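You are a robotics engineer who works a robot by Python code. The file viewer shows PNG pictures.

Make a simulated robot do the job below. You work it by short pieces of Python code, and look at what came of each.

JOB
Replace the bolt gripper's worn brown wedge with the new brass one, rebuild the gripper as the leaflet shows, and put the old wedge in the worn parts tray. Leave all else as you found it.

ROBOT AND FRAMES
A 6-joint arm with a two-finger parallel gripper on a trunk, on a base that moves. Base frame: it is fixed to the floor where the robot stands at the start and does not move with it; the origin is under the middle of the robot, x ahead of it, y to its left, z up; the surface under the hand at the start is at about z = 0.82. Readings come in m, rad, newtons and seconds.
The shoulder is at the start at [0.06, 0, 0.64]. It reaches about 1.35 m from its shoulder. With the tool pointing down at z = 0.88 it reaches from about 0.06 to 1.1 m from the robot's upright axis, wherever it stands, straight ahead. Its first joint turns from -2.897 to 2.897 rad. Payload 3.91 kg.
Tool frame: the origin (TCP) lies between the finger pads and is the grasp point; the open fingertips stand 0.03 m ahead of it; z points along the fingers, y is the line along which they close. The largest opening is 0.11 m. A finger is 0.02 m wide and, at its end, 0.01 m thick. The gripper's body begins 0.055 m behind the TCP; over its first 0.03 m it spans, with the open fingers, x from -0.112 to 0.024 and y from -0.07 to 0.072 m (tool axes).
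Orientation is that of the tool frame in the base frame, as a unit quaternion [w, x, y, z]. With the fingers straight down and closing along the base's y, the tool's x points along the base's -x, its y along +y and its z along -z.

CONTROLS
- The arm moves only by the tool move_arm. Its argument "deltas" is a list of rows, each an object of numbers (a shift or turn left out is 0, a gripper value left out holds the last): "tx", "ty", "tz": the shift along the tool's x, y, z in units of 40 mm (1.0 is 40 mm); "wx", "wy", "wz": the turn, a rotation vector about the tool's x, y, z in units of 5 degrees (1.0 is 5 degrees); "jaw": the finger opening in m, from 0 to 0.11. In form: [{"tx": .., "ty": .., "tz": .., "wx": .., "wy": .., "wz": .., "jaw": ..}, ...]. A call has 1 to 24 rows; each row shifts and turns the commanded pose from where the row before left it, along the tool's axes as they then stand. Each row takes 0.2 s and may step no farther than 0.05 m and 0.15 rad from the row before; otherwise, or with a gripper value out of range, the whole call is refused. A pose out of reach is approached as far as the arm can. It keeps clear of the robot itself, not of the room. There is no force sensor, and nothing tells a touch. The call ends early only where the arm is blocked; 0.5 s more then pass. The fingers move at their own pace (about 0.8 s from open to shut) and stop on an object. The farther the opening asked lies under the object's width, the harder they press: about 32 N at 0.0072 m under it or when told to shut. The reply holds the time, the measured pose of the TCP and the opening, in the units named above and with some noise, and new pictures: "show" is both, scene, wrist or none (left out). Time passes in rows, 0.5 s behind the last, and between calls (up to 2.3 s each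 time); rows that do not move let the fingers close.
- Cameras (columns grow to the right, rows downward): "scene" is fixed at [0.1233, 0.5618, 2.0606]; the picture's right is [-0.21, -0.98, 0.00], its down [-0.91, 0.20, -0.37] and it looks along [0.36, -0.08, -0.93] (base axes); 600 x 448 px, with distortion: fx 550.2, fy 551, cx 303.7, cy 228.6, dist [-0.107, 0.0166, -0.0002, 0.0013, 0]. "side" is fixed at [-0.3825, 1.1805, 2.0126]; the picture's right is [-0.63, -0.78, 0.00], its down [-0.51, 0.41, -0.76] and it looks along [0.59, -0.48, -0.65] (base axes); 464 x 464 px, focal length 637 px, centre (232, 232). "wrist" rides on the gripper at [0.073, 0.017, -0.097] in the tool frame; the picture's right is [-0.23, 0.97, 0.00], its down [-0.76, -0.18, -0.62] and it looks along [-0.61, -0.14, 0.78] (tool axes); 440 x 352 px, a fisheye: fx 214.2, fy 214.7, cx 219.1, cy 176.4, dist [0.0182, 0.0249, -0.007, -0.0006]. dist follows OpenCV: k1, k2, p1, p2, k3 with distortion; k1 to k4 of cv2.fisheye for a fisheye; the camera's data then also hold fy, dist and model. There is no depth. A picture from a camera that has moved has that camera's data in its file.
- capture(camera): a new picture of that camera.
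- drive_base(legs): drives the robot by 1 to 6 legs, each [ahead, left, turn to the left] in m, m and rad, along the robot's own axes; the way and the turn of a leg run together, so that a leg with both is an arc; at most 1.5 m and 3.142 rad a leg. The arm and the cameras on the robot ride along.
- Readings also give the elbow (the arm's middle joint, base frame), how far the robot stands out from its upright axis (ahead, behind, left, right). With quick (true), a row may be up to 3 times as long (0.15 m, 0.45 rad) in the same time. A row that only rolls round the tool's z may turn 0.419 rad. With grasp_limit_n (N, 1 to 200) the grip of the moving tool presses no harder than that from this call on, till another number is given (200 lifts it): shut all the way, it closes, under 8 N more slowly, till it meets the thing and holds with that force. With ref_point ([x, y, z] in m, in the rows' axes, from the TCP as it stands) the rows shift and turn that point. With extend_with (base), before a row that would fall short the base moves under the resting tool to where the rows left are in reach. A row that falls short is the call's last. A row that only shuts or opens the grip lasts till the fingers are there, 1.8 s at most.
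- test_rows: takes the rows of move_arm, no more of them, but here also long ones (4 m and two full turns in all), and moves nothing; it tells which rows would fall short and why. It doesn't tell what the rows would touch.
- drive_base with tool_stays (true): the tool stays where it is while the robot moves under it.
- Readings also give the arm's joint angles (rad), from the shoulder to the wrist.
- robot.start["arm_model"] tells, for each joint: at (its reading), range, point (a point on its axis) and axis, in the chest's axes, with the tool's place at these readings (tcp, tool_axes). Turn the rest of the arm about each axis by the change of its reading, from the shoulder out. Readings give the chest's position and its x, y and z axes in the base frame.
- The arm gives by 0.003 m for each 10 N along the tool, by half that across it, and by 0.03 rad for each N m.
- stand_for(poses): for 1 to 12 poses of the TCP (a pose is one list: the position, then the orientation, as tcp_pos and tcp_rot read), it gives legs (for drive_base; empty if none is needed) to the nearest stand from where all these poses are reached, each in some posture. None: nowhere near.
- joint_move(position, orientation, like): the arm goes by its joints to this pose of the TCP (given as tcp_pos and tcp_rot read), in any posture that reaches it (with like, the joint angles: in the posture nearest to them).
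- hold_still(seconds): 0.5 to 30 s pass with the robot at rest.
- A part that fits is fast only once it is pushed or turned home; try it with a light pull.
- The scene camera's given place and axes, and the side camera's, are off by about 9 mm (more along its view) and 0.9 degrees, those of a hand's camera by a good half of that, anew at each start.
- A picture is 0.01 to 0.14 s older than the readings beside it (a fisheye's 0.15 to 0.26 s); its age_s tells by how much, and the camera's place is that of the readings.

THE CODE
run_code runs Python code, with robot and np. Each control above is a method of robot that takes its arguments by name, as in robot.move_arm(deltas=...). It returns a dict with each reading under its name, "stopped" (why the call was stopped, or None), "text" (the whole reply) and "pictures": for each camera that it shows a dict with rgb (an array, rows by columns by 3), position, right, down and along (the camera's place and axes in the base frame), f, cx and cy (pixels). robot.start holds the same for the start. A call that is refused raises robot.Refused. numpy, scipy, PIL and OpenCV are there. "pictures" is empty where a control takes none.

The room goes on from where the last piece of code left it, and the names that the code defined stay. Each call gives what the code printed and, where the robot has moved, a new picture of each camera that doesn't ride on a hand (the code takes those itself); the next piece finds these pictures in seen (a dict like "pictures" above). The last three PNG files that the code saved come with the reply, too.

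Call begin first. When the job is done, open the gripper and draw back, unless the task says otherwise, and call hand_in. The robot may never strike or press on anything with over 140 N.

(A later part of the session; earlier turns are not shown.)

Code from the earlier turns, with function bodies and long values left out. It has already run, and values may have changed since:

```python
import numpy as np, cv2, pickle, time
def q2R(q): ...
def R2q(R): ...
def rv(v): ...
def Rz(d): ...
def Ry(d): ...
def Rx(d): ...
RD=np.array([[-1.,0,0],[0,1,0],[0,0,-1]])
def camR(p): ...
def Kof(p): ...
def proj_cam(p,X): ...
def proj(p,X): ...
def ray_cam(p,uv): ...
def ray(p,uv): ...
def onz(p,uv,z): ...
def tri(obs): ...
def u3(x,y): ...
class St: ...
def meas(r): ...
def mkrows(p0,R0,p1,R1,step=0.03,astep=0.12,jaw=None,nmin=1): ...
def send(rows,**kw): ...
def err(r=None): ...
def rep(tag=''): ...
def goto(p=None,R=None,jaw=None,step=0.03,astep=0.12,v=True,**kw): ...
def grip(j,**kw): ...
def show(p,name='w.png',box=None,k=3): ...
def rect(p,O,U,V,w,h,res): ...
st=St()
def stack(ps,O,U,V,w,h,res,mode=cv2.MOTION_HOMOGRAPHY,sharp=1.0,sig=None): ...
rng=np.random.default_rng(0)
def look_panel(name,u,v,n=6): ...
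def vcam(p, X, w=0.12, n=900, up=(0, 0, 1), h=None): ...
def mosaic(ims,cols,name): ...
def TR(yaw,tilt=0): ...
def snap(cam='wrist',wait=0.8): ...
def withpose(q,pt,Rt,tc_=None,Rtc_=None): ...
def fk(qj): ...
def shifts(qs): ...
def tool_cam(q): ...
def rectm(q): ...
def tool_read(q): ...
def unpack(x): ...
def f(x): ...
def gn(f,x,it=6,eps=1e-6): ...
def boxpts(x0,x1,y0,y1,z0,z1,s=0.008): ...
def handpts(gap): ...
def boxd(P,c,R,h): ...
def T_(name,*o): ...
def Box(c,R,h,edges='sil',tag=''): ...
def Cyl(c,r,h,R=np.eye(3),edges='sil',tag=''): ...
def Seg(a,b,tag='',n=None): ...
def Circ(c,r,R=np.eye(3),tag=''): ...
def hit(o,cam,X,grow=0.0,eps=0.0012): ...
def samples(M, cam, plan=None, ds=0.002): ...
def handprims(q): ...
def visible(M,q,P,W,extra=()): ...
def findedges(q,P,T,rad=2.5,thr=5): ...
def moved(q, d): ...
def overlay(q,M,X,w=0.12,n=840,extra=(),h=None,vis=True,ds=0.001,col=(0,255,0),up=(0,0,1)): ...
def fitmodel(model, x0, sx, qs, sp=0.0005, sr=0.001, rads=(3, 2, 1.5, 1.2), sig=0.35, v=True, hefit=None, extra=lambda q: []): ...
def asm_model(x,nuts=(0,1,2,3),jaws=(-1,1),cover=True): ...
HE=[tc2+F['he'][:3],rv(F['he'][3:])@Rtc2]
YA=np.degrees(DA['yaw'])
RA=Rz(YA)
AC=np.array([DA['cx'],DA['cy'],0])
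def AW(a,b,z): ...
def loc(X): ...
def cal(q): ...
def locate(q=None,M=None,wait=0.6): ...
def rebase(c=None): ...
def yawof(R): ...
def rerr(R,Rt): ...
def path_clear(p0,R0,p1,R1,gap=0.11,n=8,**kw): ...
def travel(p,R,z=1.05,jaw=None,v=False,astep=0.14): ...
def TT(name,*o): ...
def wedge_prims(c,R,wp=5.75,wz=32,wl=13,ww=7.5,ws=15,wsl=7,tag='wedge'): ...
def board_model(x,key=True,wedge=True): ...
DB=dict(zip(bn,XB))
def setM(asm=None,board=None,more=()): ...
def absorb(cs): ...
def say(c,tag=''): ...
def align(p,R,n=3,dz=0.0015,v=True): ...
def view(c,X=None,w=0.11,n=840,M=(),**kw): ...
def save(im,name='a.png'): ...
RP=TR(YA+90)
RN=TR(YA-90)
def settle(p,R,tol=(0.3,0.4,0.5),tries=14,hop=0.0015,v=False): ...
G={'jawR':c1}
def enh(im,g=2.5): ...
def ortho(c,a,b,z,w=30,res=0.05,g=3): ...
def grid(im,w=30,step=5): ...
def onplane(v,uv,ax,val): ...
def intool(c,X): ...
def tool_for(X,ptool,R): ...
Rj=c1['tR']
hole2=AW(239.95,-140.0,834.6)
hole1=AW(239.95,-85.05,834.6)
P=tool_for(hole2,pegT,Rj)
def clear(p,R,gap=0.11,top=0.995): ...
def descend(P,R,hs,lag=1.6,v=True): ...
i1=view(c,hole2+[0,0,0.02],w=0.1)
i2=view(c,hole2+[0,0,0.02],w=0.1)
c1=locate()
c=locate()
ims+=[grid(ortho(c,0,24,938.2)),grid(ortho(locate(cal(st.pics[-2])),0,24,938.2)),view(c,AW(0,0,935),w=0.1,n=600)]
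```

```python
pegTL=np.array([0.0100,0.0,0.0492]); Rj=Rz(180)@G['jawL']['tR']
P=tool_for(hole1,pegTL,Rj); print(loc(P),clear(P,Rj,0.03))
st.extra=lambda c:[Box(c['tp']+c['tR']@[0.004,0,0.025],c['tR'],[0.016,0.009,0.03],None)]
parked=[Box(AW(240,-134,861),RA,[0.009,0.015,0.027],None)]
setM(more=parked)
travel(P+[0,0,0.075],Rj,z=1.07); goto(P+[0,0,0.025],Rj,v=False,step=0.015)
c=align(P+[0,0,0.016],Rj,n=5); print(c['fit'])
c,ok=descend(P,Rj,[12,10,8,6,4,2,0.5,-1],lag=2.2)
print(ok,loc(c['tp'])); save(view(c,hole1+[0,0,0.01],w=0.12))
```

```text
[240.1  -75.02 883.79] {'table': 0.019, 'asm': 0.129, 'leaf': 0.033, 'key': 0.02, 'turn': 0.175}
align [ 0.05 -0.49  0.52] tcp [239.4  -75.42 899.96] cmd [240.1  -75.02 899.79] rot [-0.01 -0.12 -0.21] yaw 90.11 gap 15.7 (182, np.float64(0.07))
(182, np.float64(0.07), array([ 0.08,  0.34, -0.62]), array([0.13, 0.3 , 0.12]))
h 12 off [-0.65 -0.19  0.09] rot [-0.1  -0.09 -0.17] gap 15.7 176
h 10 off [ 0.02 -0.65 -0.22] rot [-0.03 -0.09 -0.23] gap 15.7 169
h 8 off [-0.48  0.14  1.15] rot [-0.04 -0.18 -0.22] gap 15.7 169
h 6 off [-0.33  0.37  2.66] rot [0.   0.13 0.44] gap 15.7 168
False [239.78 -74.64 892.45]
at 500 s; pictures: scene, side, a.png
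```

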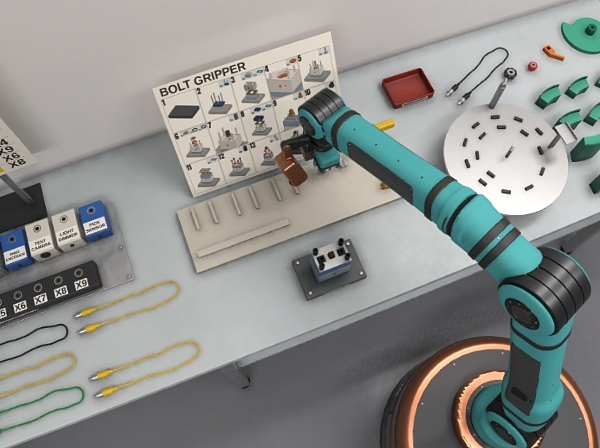

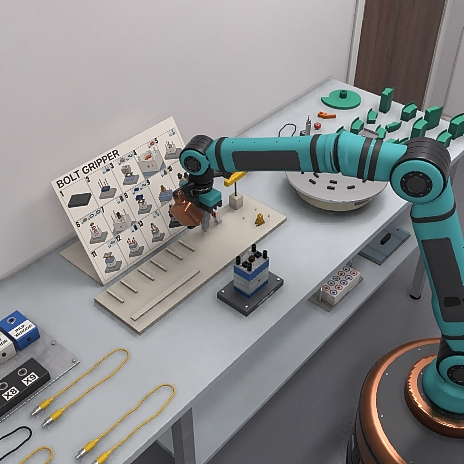

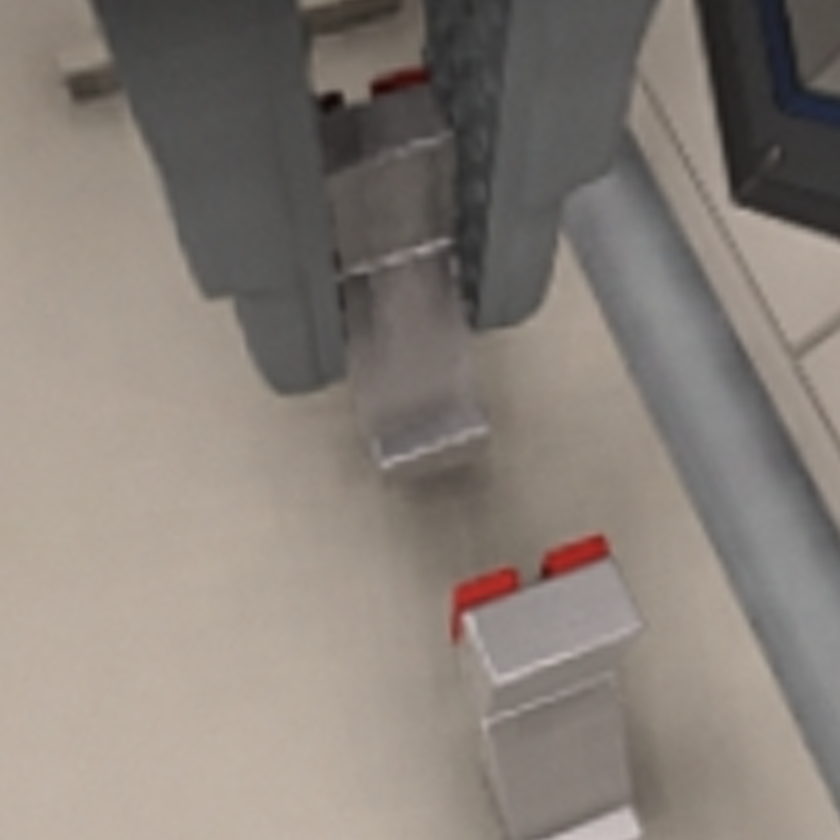

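```python
goto(P+[0,0,0.012],Rj,v=False); c=locate(); say(c)
def tcam(q): 
    t=withpose(q,np.zeros(3),np.eye(3),*HE); t['tp']=np.zeros(3); t['tR']=np.eye(3); t.pop('lin',None); return t
def tortho(q,z,x0=-15,x1=30,yw=15,res=0.06,g=1.0):
    return enh(rect(tcam(q),np.array([x0,yw,z])/1000,[0,-1,0],[1,0,0],2*yw/1000,(x1-x0)/1000,res/1000),g)
def tgrid(im,x0=-15,yw=15,res=0.06,step=5):
    im=im.copy()
    for x in np.arange(x0,x0+im.shape[0]*res,step):
        for y in np.arange(-yw,yw+.1,step): cv2.circle(im,(int(round((yw-y)/res)),int(round((x-x0)/res))),4 if x==0 and y==0 else 2,(255,0,0),-1)
    return im
mosaic([tgrid(tortho(q,39.5)) for q in (G['jawR_park'],G['jawR'],c)],3,'a.png')
```

```text
tcp [239.32 -75.2  897.36] cmd [240.1  -75.02 895.79] rot [0.04 0.33 0.24] yaw 90.56 gap 15.7 (187, np.float64(0.08))
at 501 s; pictures: scene, side, a.png
```

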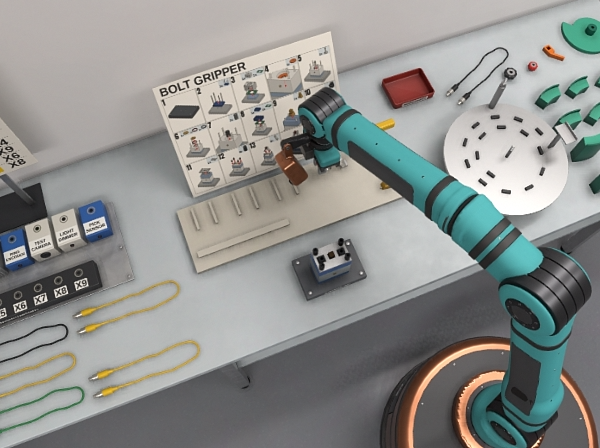

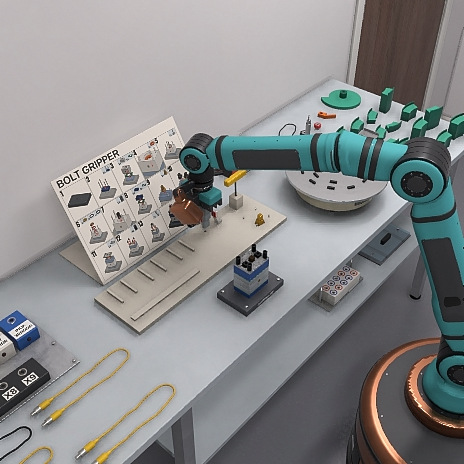

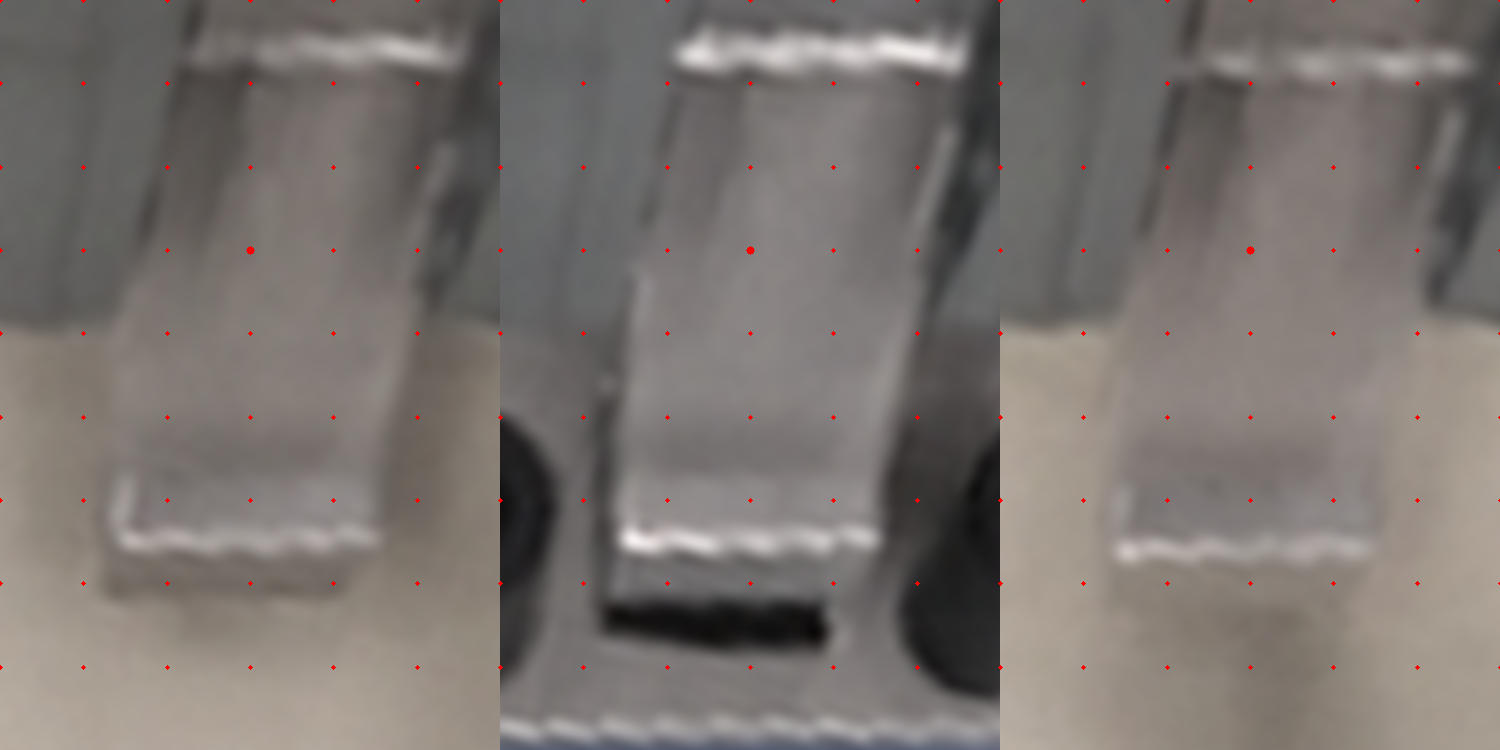

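```python
for k in ('jawR_park','jawR_park2'): print(intool(G[k],hole2)*1000)
def tiperr(c,X,pt): return ((c['tp']+c['tR']@pt)-X)@RA*1000
def hover(X,pt,R,h,n=4,v=True):
    # X: where the held point pt (tool frame) is to end; hover h mm above it and take out the mean error
    E=[]
    for i in range(n):
        P=tool_for(X,pt,R)+[0,0,h/1000]
        send(mkrows(st.p,st.R,P+[0,0,0.002],R,step=0.01)+mkrows(P+[0,0,0.002],R,P,R)); c=locate(); e=tiperr(c,X,pt)-[0,0,h]
        E.append(e)
        if i==0 and np.abs(e).max()>1.2: absorb([c]); E=[]
    m=np.mean(E,0); st.p=st.p+RA@m/1000
    if v: print('hover mean',np.round(m,2),'sd',np.round(np.std(E,0),2),'rot',np.round(RA.T@rerr(c['tR'],R),2),c['fit'][0],c['fit'][3])
    return c
def lower(X,pt,R,hs,lag=2.0,off=(0,0),v=True):
    for h in hs:
        goto(tool_for(X,pt,R)+RA@np.array([off[0],off[1],h])/1000,R,v=False,step=0.002); c=locate(); e=tiperr(c,X,pt)
        if v: print('h',h,'tip',np.round(e,2),'lag %.1f'%(e[2]-h),'rot',np.round(RA.T@rerr(c['tR'],R),2),'gap %.1f'%(c['gap']*1000))
        if e[2]-h>lag: return c,False
    return c,True
tipL=np.array([0.0100,0.0,0.0492+0.009]); Rj=TR(YA+90); Xh=hole1-[0,0,0.009]
c=hover(Xh,tipL,Rj,12,5)
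c,ok=lower(Xh,tipL,Rj,[10,8.5,7,5.5,4,2.5,1,-0.5],lag=2.8)
```

```text
[ 9.31   -0.2618 49.4402]
[ 9.1442 -0.3272 49.4301]
hover mean [-0.04  0.75 -0.82] sd [0.37 0.46 0.71] rot [0.12 0.14 0.09] 172 [0.12 0.31 0.12]
h 10 tip [-0.19 -0.38 10.54] lag 0.5 rot [ 0.33 -0.05  0.01] gap 15.7
h 8.5 tip [-0.49 -0.18  9.19] lag 0.7 rot [ 0.23 -0.09  0.05] gap 15.7
h 7 tip [-0.13  0.19  7.31] lag 0.3 rot [-0.07 -0.25  0.09] gap 15.7
h 5.5 tip [-0.15 -0.08  6.21] lag 0.7 rot [ 0.04 -0.15  0.13] gap 15.7
h 4 tip [-0.05 -0.06  5.02] lag 1.0 rot [ 0.02 -0.17  0.06] gap 15.7
h 2.5 tip [ 0.   -0.39  2.36] lag -0.1 rot [-0.   -0.08  0.05] gap 15.7
h 1 tip [-0.07  0.26  0.79] lag -0.2 rot [-0.12 -0.02  0.11] gap 15.7
h -0.5 tip [-0.13 -0.06 -0.09] lag 0.4 rot [-0.05 -0.07  0.09] gap 15.7
at 517 s; pictures: scene, side
```

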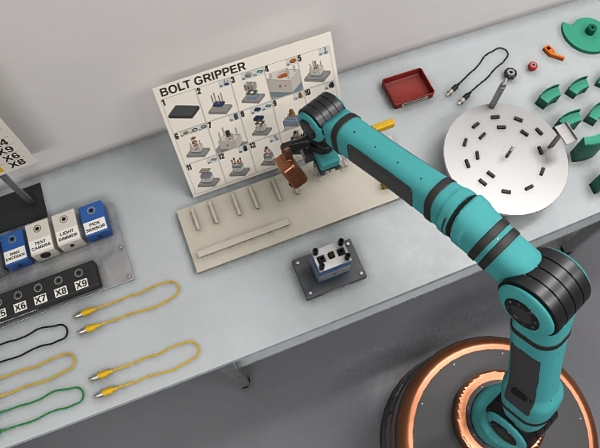

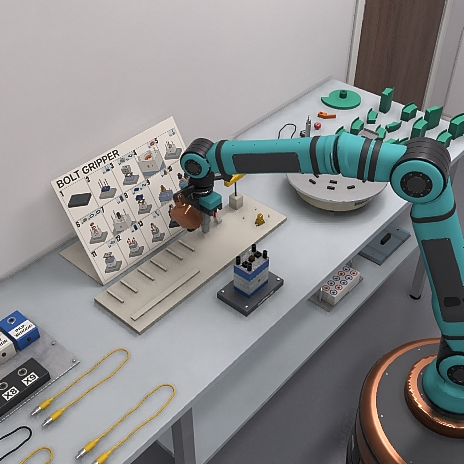

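```python
c,ok=lower(Xh,tipL,Rj,[-1.2]); G['jawL_park']=c
grip(0.028); st.extra=lambda c:[]; goto(st.p+[0,0,0.05],step=0.01); c=locate(); i2=view(c,AW(240,-110,860),w=0.14); save(i2,'b.png')
parked=[Box(AW(240,-134,861),RA,[0.009,0.015,0.027],None),Box(AW(240,-79,861),RA,[0.009,0.015,0.027],None)]
setM(more=parked)
NUT={'NR':(-18,-30),'NL':(-18,30),'FL':(18,30),'FR':(18,-30)}
travel(AW(0,0,1010),RP,z=1.04,jaw=0.11)
NV=[]
for (a,b,z,yaw) in [(0,5,960,90),(3,8,962,90),(-2,3,958,90),(0,5,961,90)]:
    pass
for yaw,a,b in [(90,0,0),(0,0,0),(-90,0,0)]:
    R=TR(YA+yaw); goto(AW(0,0,1000),R,v=False)
    for k in range(4):
        p_=AW(0,0,972)-R[:,0]*0.012+rng.uniform(-.003,.003,3)
        goto(p_,R,v=False); NV.append(locate())
    goto(AW(0,0,1000),R,v=False)
print(clear(p_,R))
def nutimg(cs,a,b,z=950.3,g=4): return np.mean([ortho(c,a,b,z,w=16,res=0.04,g=g).astype(float) for c in cs],0).astype(np.uint8)
mosaic([nutimg(NV[4*j:4*j+4],*NUT[k]) for j in range(3) for k in NUT],4,'a.png')
```

```text
h -1.2 tip [-0.19 -0.1  -0.04] lag 1.2 rot [-0.15 -0.33  0.14] gap 15.7
grip cmd [0.7299 0.3772 0.8826] err mm [-1.74  0.08 -1.7 ] deg [0.15 0.17 0.22] gap 0.0273 t 519.1
 cmd [0.7299 0.3772 0.9326] err mm [-1.54  0.28 -3.3 ] deg [0.15 0.17 0.22] gap 0.0273 t 520.5
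{'table': 0.106, 'asm': 0.028, 'leaf': 0.251, 'key': 0.174, 'turn': 0.184}
at 550 s; pictures: scene, side, b.png, a.png
```

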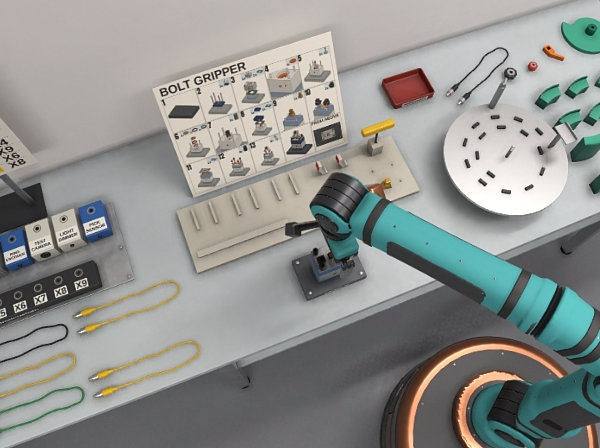

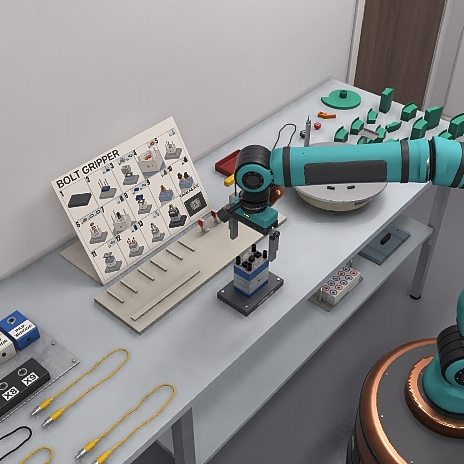

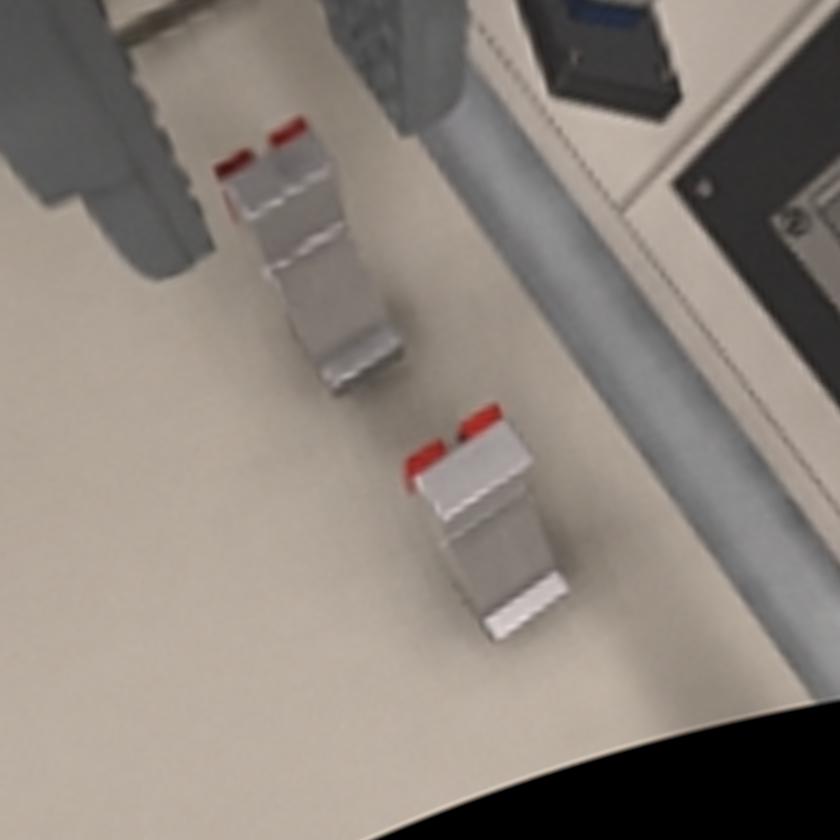

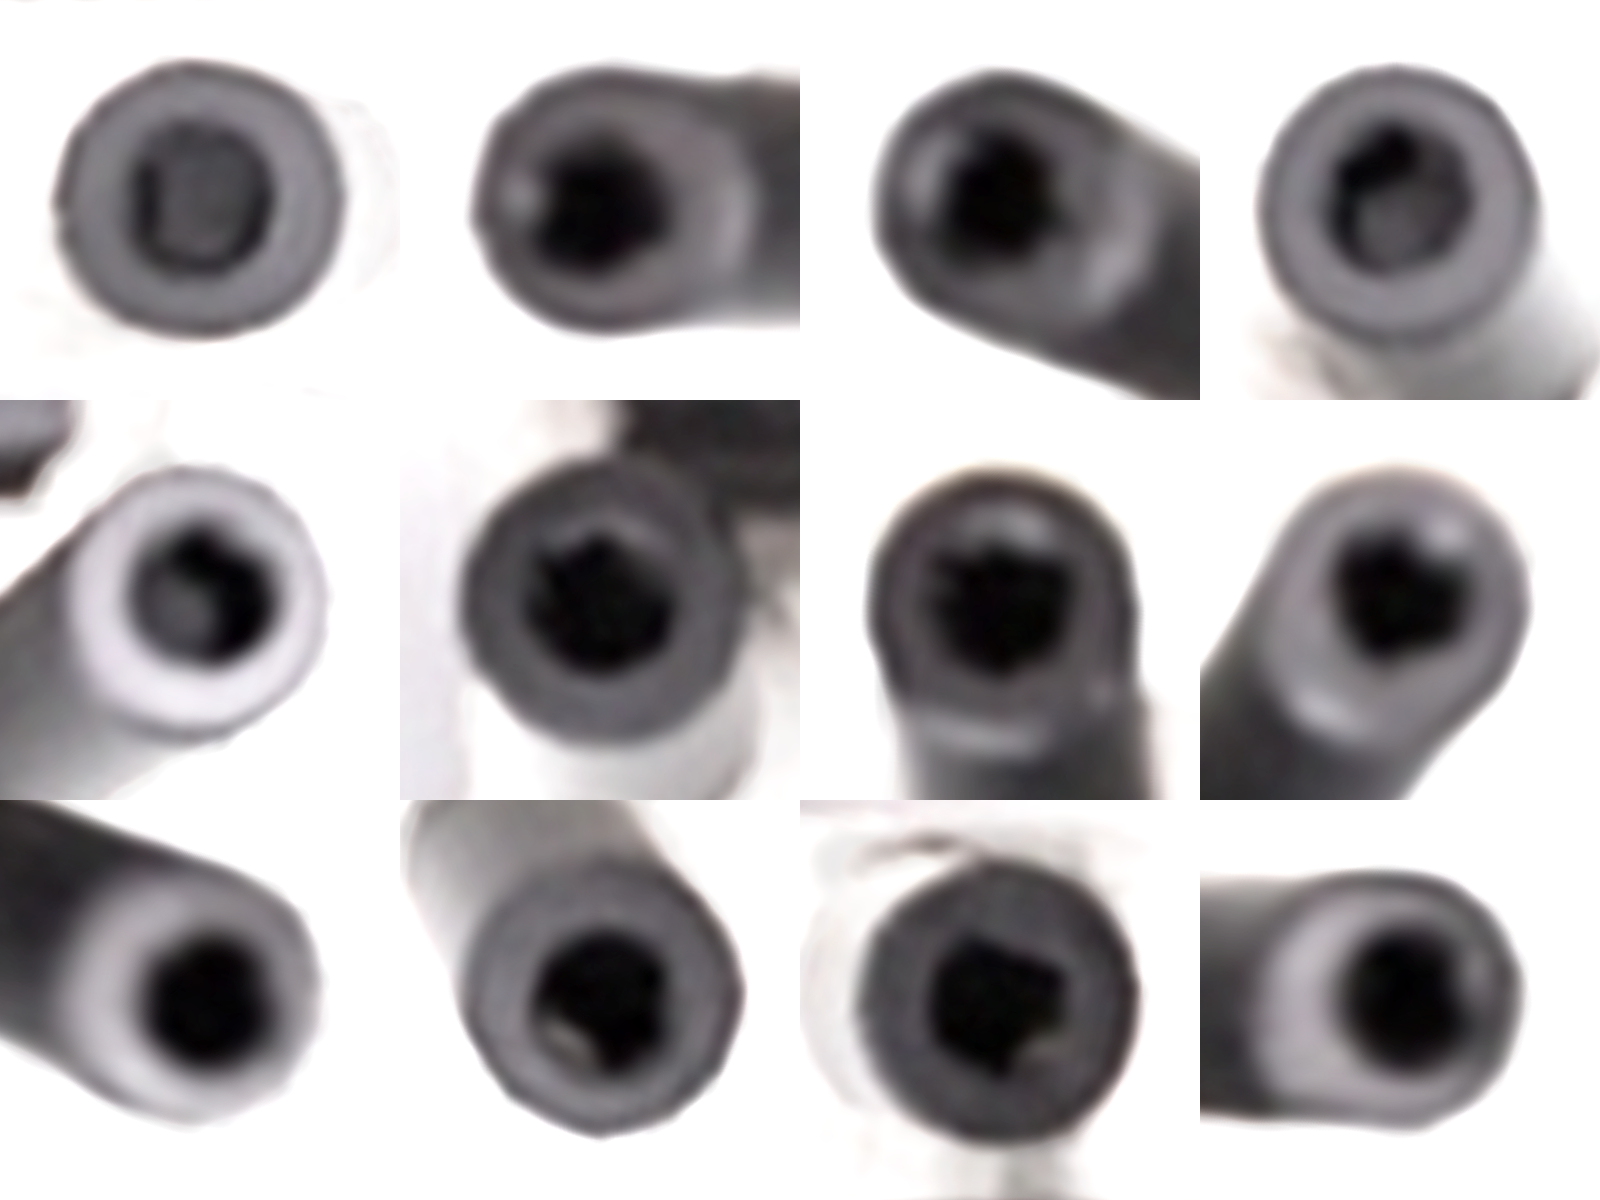

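```python
a,b=NUT['NR']; R=TR(YA-90)
goto(AW(a,b,1000),R,jaw=0.022,v=False)
c=align(AW(a,b,990),R)
c=settle(AW(a,b,971),R,tol=(0.4,0.4,0.7))
i0=view(c,w=0.07,n=600)
grip(0.0); c=locate(); say(c,'closed'); i1=view(c,w=0.07,n=600)
def roll(deg,step=23.0):
    n=int(np.ceil(abs(deg)/step)); return [{'wz':float(-deg/n/5)}]*n   # + is counter-clockwise seen from above
for k in range(6):
    send(roll(5)); c=locate(); say(c,'turn %d'%(5*k+5))
i2=view(c,w=0.07,n=600)
grip(0.022); c=locate(); say(c,'open')
mosaic([i0,i1,i2],3,'a.png')
```

```text
align [-0.59  1.06  0.31] tcp [-17.86 -28.34 990.48] cmd [-18. -30. 990.] rot [-0.14  0.01 -0.08] yaw -90.08 gap 21.5 (837, np.float64(0.19))
settle(3) tcp [-18.17 -29.98 971.33] cmd [-18. -30. 971.] rot [-0.13  0.04 -0.08] yaw -90.08 gap 21.5 (676, np.float64(0.19))
grip cmd [0.4681 0.3794 0.971 ] err mm [ 0.   -1.27  0.3 ] deg [ 0.25 -0.06 -0.03] gap 0.011 t 559.9
closed tcp [-18.2  -30.   971.24] cmd [-18. -30. 971.] rot [ 0.21 -0.07 -0.07] yaw -90.07 gap 11.0 (665, np.float64(0.2))
turn 5 tcp [-18.07 -29.96 971.28] cmd [-18. -30. 971.] rot [ 0.21  0.07 -0.2 ] yaw -85.20 gap 11.0 (796, np.float64(0.2))
turn 10 tcp [-17.84 -29.89 971.27] cmd [-18. -30. 971.] rot [ 0.06  0.24 -0.16] yaw -80.16 gap 10.9 (827, np.float64(0.23))
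turn 15 tcp [-17.7  -29.61 971.46] cmd [-18. -30. 971.] rot [-0.27 -0.09 -0.12] yaw -75.12 gap 10.8 (795, np.float64(0.19))
turn 20 tcp [-17.77 -29.69 971.17] cmd [-18. -30. 971.] rot [ 0.19 -0.21 -0.04] yaw -70.04 gap 10.9 (851, np.float64(0.17))
turn 25 tcp [-18.18 -29.32 971.24] cmd [-18. -30. 971.] rot [ 0.12 -0.16 -0.08] yaw -65.08 gap 10.6 (967, np.float64(0.19))
turn 30 tcp [-17.32 -29.76 971.66] cmd [-18. -30. 971.] rot [ 0.04  0.16 -0.09] yaw -60.09 gap 10.6 (912, np.float64(0.12))
grip cmd [0.4681 0.3794 0.971 ] err mm [-0.4  -0.67  0.5 ] deg [-0.05  0.15 -0.11] gap 0.0216 t 568.5
open tcp [-17.9  -29.5  971.81] cmd [-18. -30. 971.] rot [ 0.02  0.12 -0.09] yaw -60.09 gap 21.6 (958, np.float64(0.16))
at 569 s; pictures: scene, side, a.png
```

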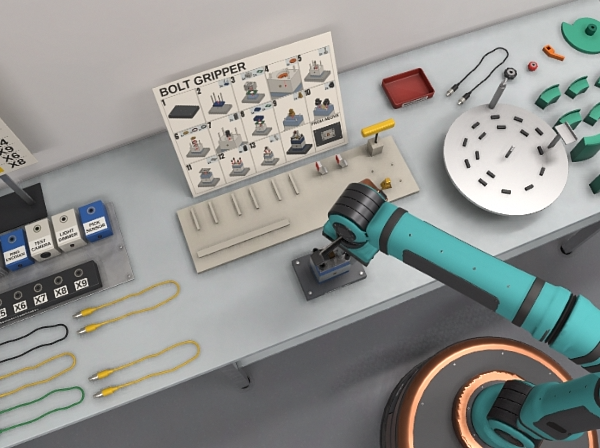

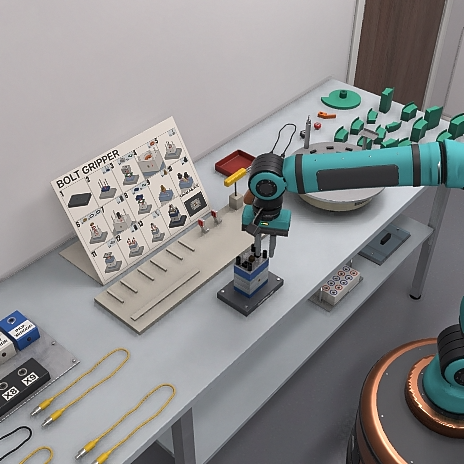

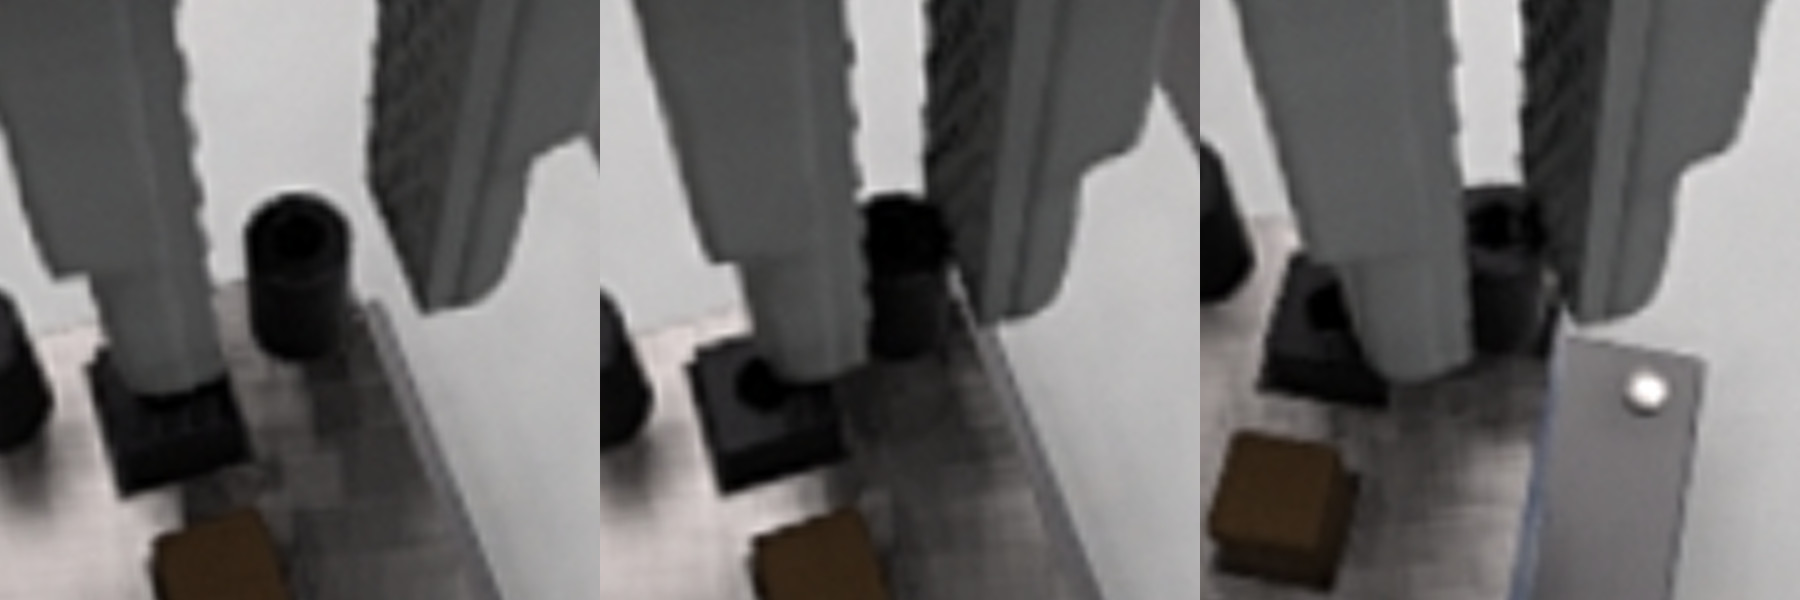

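```python
def nut_top(keys,z=925,n=3):
    out={}
    for yaw,ks in ((90,('NR','NL')),(-90,('FL','FR'))):
        ks=[k for k in ks if k in keys]
        if not ks: continue
        R=TR(YA+yaw); s=np.sign(yaw)
        for j,k in enumerate(ks):
            p_=AW(s*3,NUT[k][1]+s*62,z)
            if j==0: travel(p_+[0,0,0.075],R,z=1.01,jaw=0.11); send([{'jaw':0.11}])
            out[k]=[]
            for i in range(n):
                goto(p_+rng.uniform(-.002,.002,3),R,v=False,step=0.02); out[k].append(locate())
        goto(st.p+[0,0,0.085],v=False)
    return out
print(clear(AW(3,32,925),RP),clear(AW(-3,-92,925),RN))
goto(st.p+[0,0,0.04],v=False)
NT=nut_top(NUT)
mosaic([nutimg(NT[k],*NUT[k],g=3) for k in NUT],4,'a.png'); show(NT['NR'][0],'b.png')
```

```text
{'table': 0.06, 'asm': 0.026, 'leaf': 0.232, 'key': 0.254, 'turn': 0.253} {'table': 0.06, 'asm': 0.041, 'leaf': 0.237, 'key': 0.162, 'turn': 0.091}
at 601 s; pictures: scene, side, a.png, b.png
```

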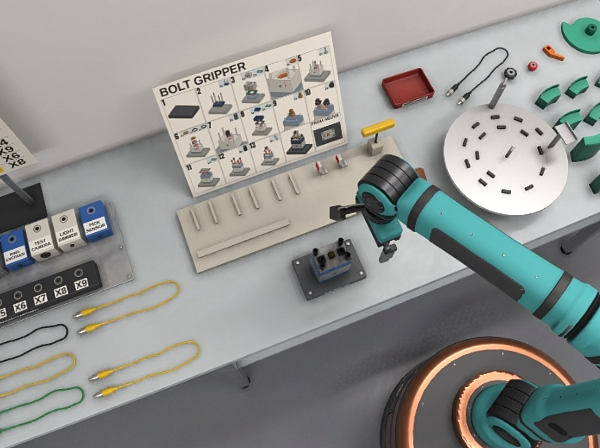

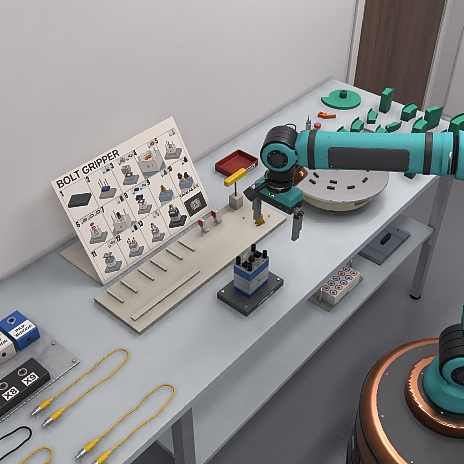

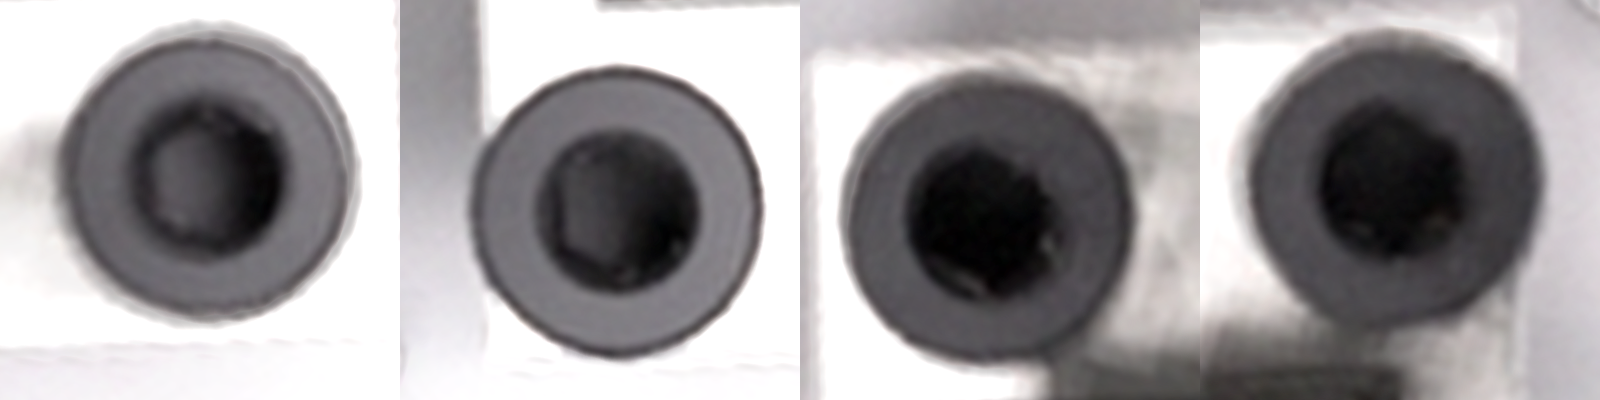

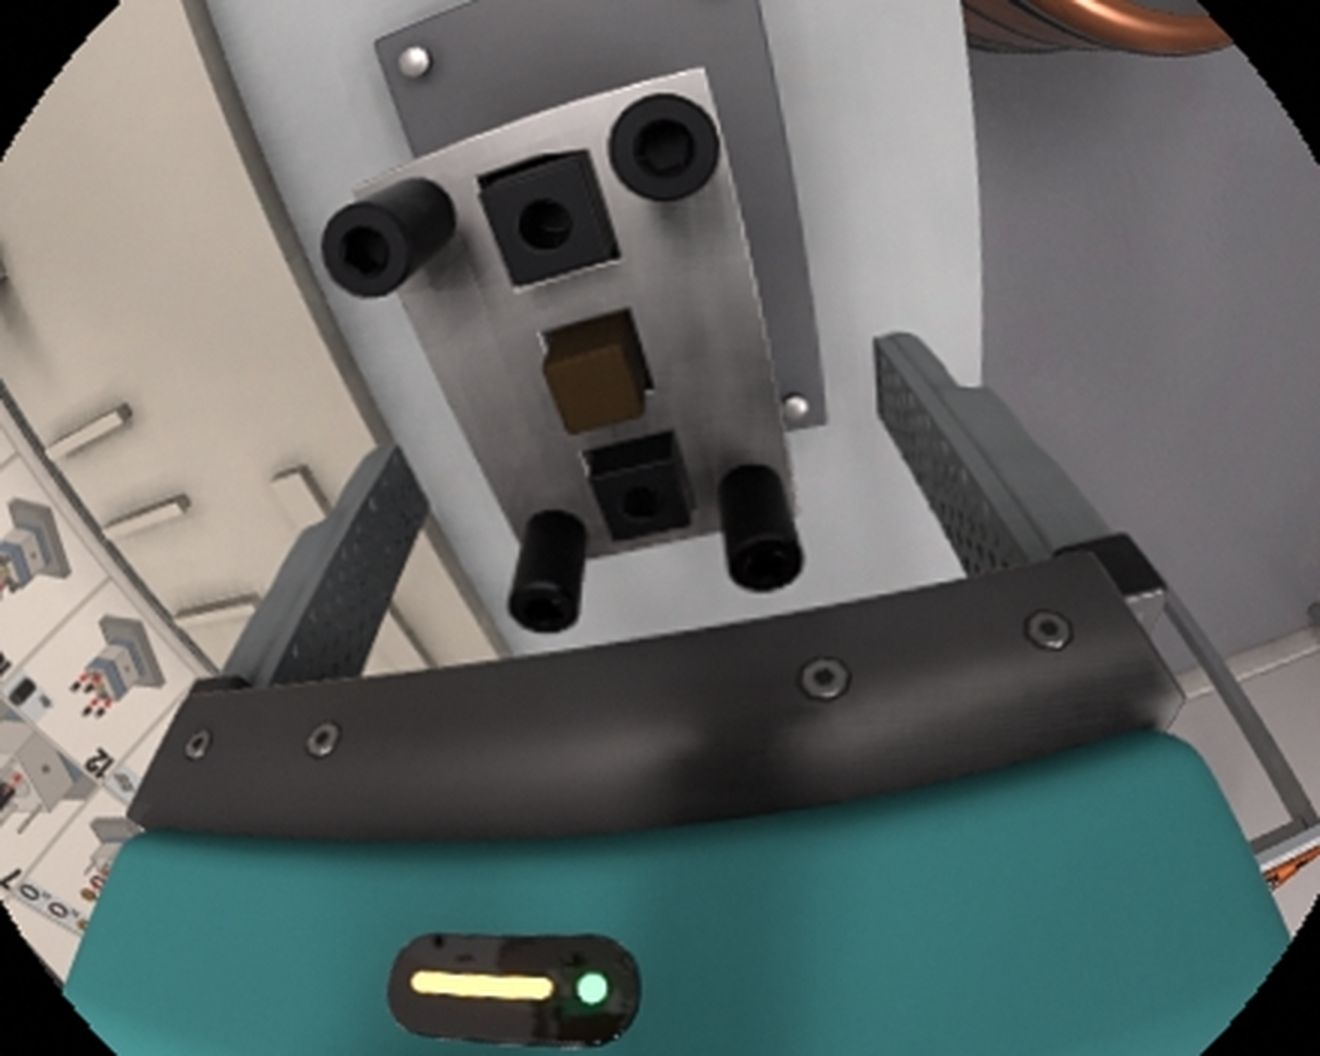

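```python
def locate(q=None,M=None,wait=0.6):
    q=q or cal(snap(wait=wait)); M=M or st.M
    near=np.linalg.norm(q['position']-AW(0,0,940))<0.13
    f=fitmodel(lambda x:M,np.zeros(0),np.zeros(0),[q],v=False,rads=(5,3.5,2.5,1.5) if near else (2.5,1.5,1.2),extra=st.extra); c=f['cams'][0]; c['fit']=(f['n'],round(float(f['mad']),2),np.round(f['d'][0,:3]*1000,2),np.round(f['sdd'][0,:3]*1000,2))
    st.c=c; return c
NT={k:[locate(cal(st.pics[c['id']])) for c in v] for k,v in NT.items()}
mosaic([nutimg(NT[k],*NUT[k],g=3) for k in NUT],4,'b.png')
Rk=RA@Rz(DB['oy'])@Rx(DB['Hra'])@Ry(DB['Hrb'])@Rz(DB['Hy']); Hc=AC+RA@Rz(DB['oy'])@np.array([DB['Ha'],DB['Hb'],DB['Hz']])/1000
RK=Rk@Rz(90)@RD; PK=Hc-RK[:,2]*0.010; print(loc(PK),clear(PK+[0,0,0.06],RK,0.04))
travel(PK+[0,0,0.06],RK,z=1.05,jaw=0.04)
c=align(PK+[0,0,0.05],RK)
c=settle(PK,RK,tol=(0.4,0.4,0.8)); print(c['fit'])
save(view(c,Hc,w=0.14,M=st.M,extra=handprims(c),ds=0.003,col=(255,0,0)))
```

```text
[ 251.31 -226.55  950.61] {'table': 0.145, 'asm': 0.181, 'leaf': 0.088, 'key': 0.031, 'turn': 0.126}
align [-0.21  0.39 -0.98] tcp [ 250.85 -226.92  999.69] cmd [ 251.31 -226.55 1000.61] rot [-0.16  0.06  0.31] yaw 90.52 gap 39.4 (461, 0.14)
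settle(1) tcp [ 251.27 -226.31  950.65] cmd [ 251.31 -226.55  950.61] rot [ 0.29  0.05 -0.18] yaw 90.02 gap 39.4 (394, 0.13)
(394, 0.13, array([ 0.77, -0.27,  0.96]), array([0.07, 0.13, 0.19]))
at 613 s; pictures: scene, side, b.png, a.png
```

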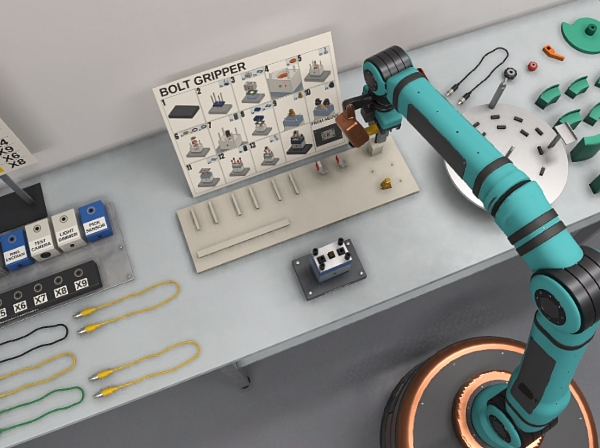

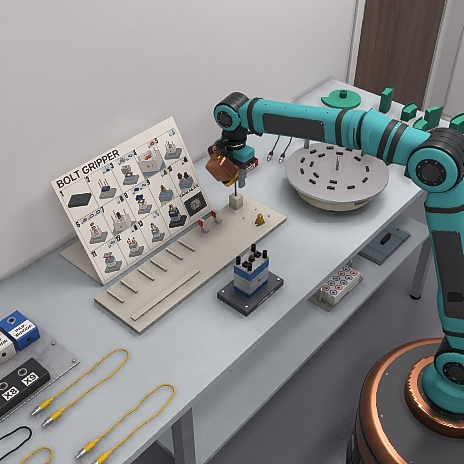

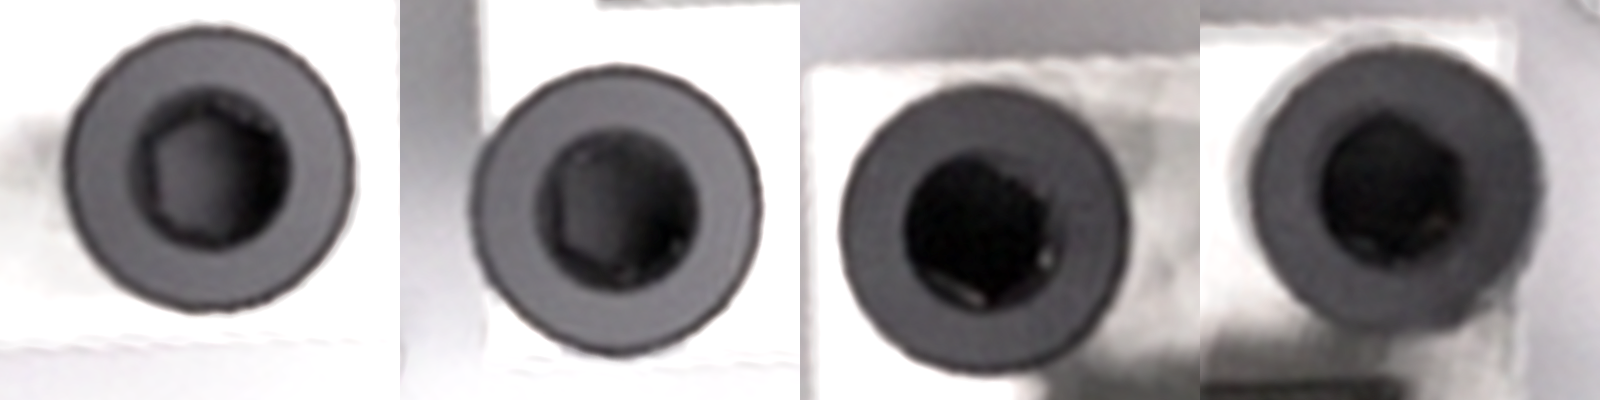

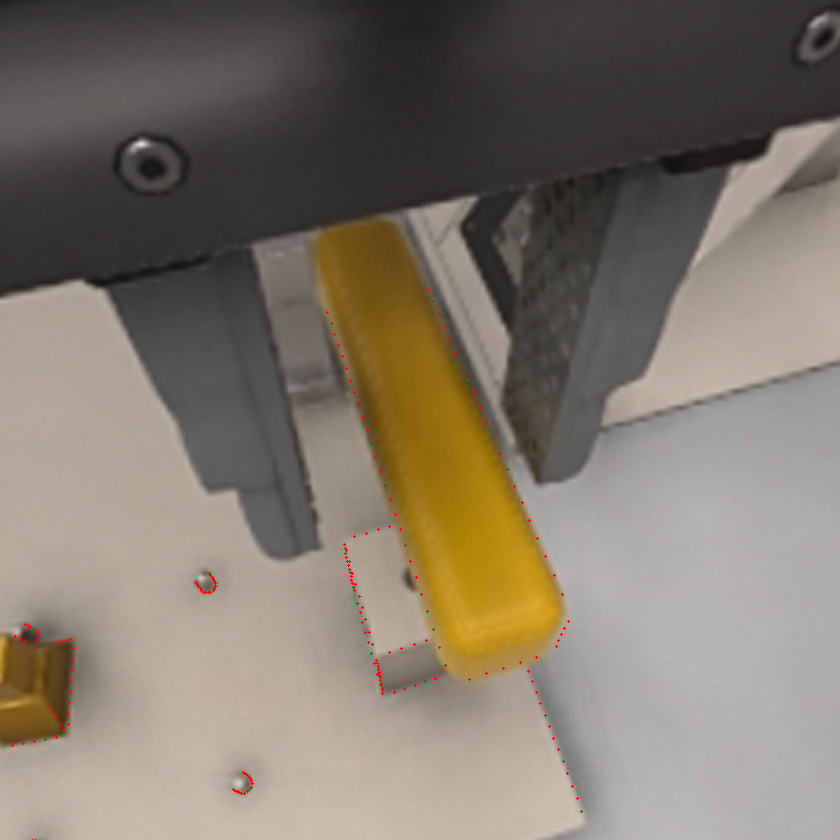

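```python
def rawov(c,M=None,k=2.2,rows=(0,230),cols=(20,420)):
    M=M or st.M
    im=cv2.resize(c['rgb'][rows[0]:rows[1],cols[0]:cols[1]],None,fx=k,fy=k,interpolation=cv2.INTER_CUBIC)
    P,T,W,_=samples(M,c['position'],ds=0.002); ok=visible(M,c,P,W,handprims(c)+list(st.extra(c)))
    for u in proj(c,P[ok]): cv2.circle(im,(int(round((u[0]-cols[0]+.5)*k-.5)),int(round((u[1]-rows[0]+.5)*k-.5))),1,(0,255,0),-1)
    return im
for k in NUT: print(k,[c_['fit'] for c_ in NT[k]][:2])
mosaic([rawov(NT[k][0]) for k in NUT],2,'a.png')
```

```text
NR [(785, 0.19, array([0.77, 1.14, 1.3 ]), array([0.03, 0.03, 0.08])), (791, 0.17, array([ 0.71, -0.98,  1.94]), array([0.03, 0.03, 0.08]))]
NL [(848, 0.16, array([ 0.08, -0.2 ,  1.49]), array([0.04, 0.04, 0.1 ])), (786, 0.15, array([ 0.58, -0.51,  1.55]), array([0.05, 0.04, 0.1 ]))]
FL [(389, 0.3, array([-1.02,  0.5 ,  1.21]), array([0.03, 0.03, 0.11])), (423, 0.32, array([-0.74,  0.24,  1.1 ]), array([0.04, 0.03, 0.1 ]))]
FR [(241, 0.3, array([-0.67,  0.12,  1.  ]), array([0.07, 0.05, 0.13])), (225, 0.21, array([-0.82,  0.53,  0.94]), array([0.07, 0.06, 0.13]))]
at 613 s; pictures: a.png
```

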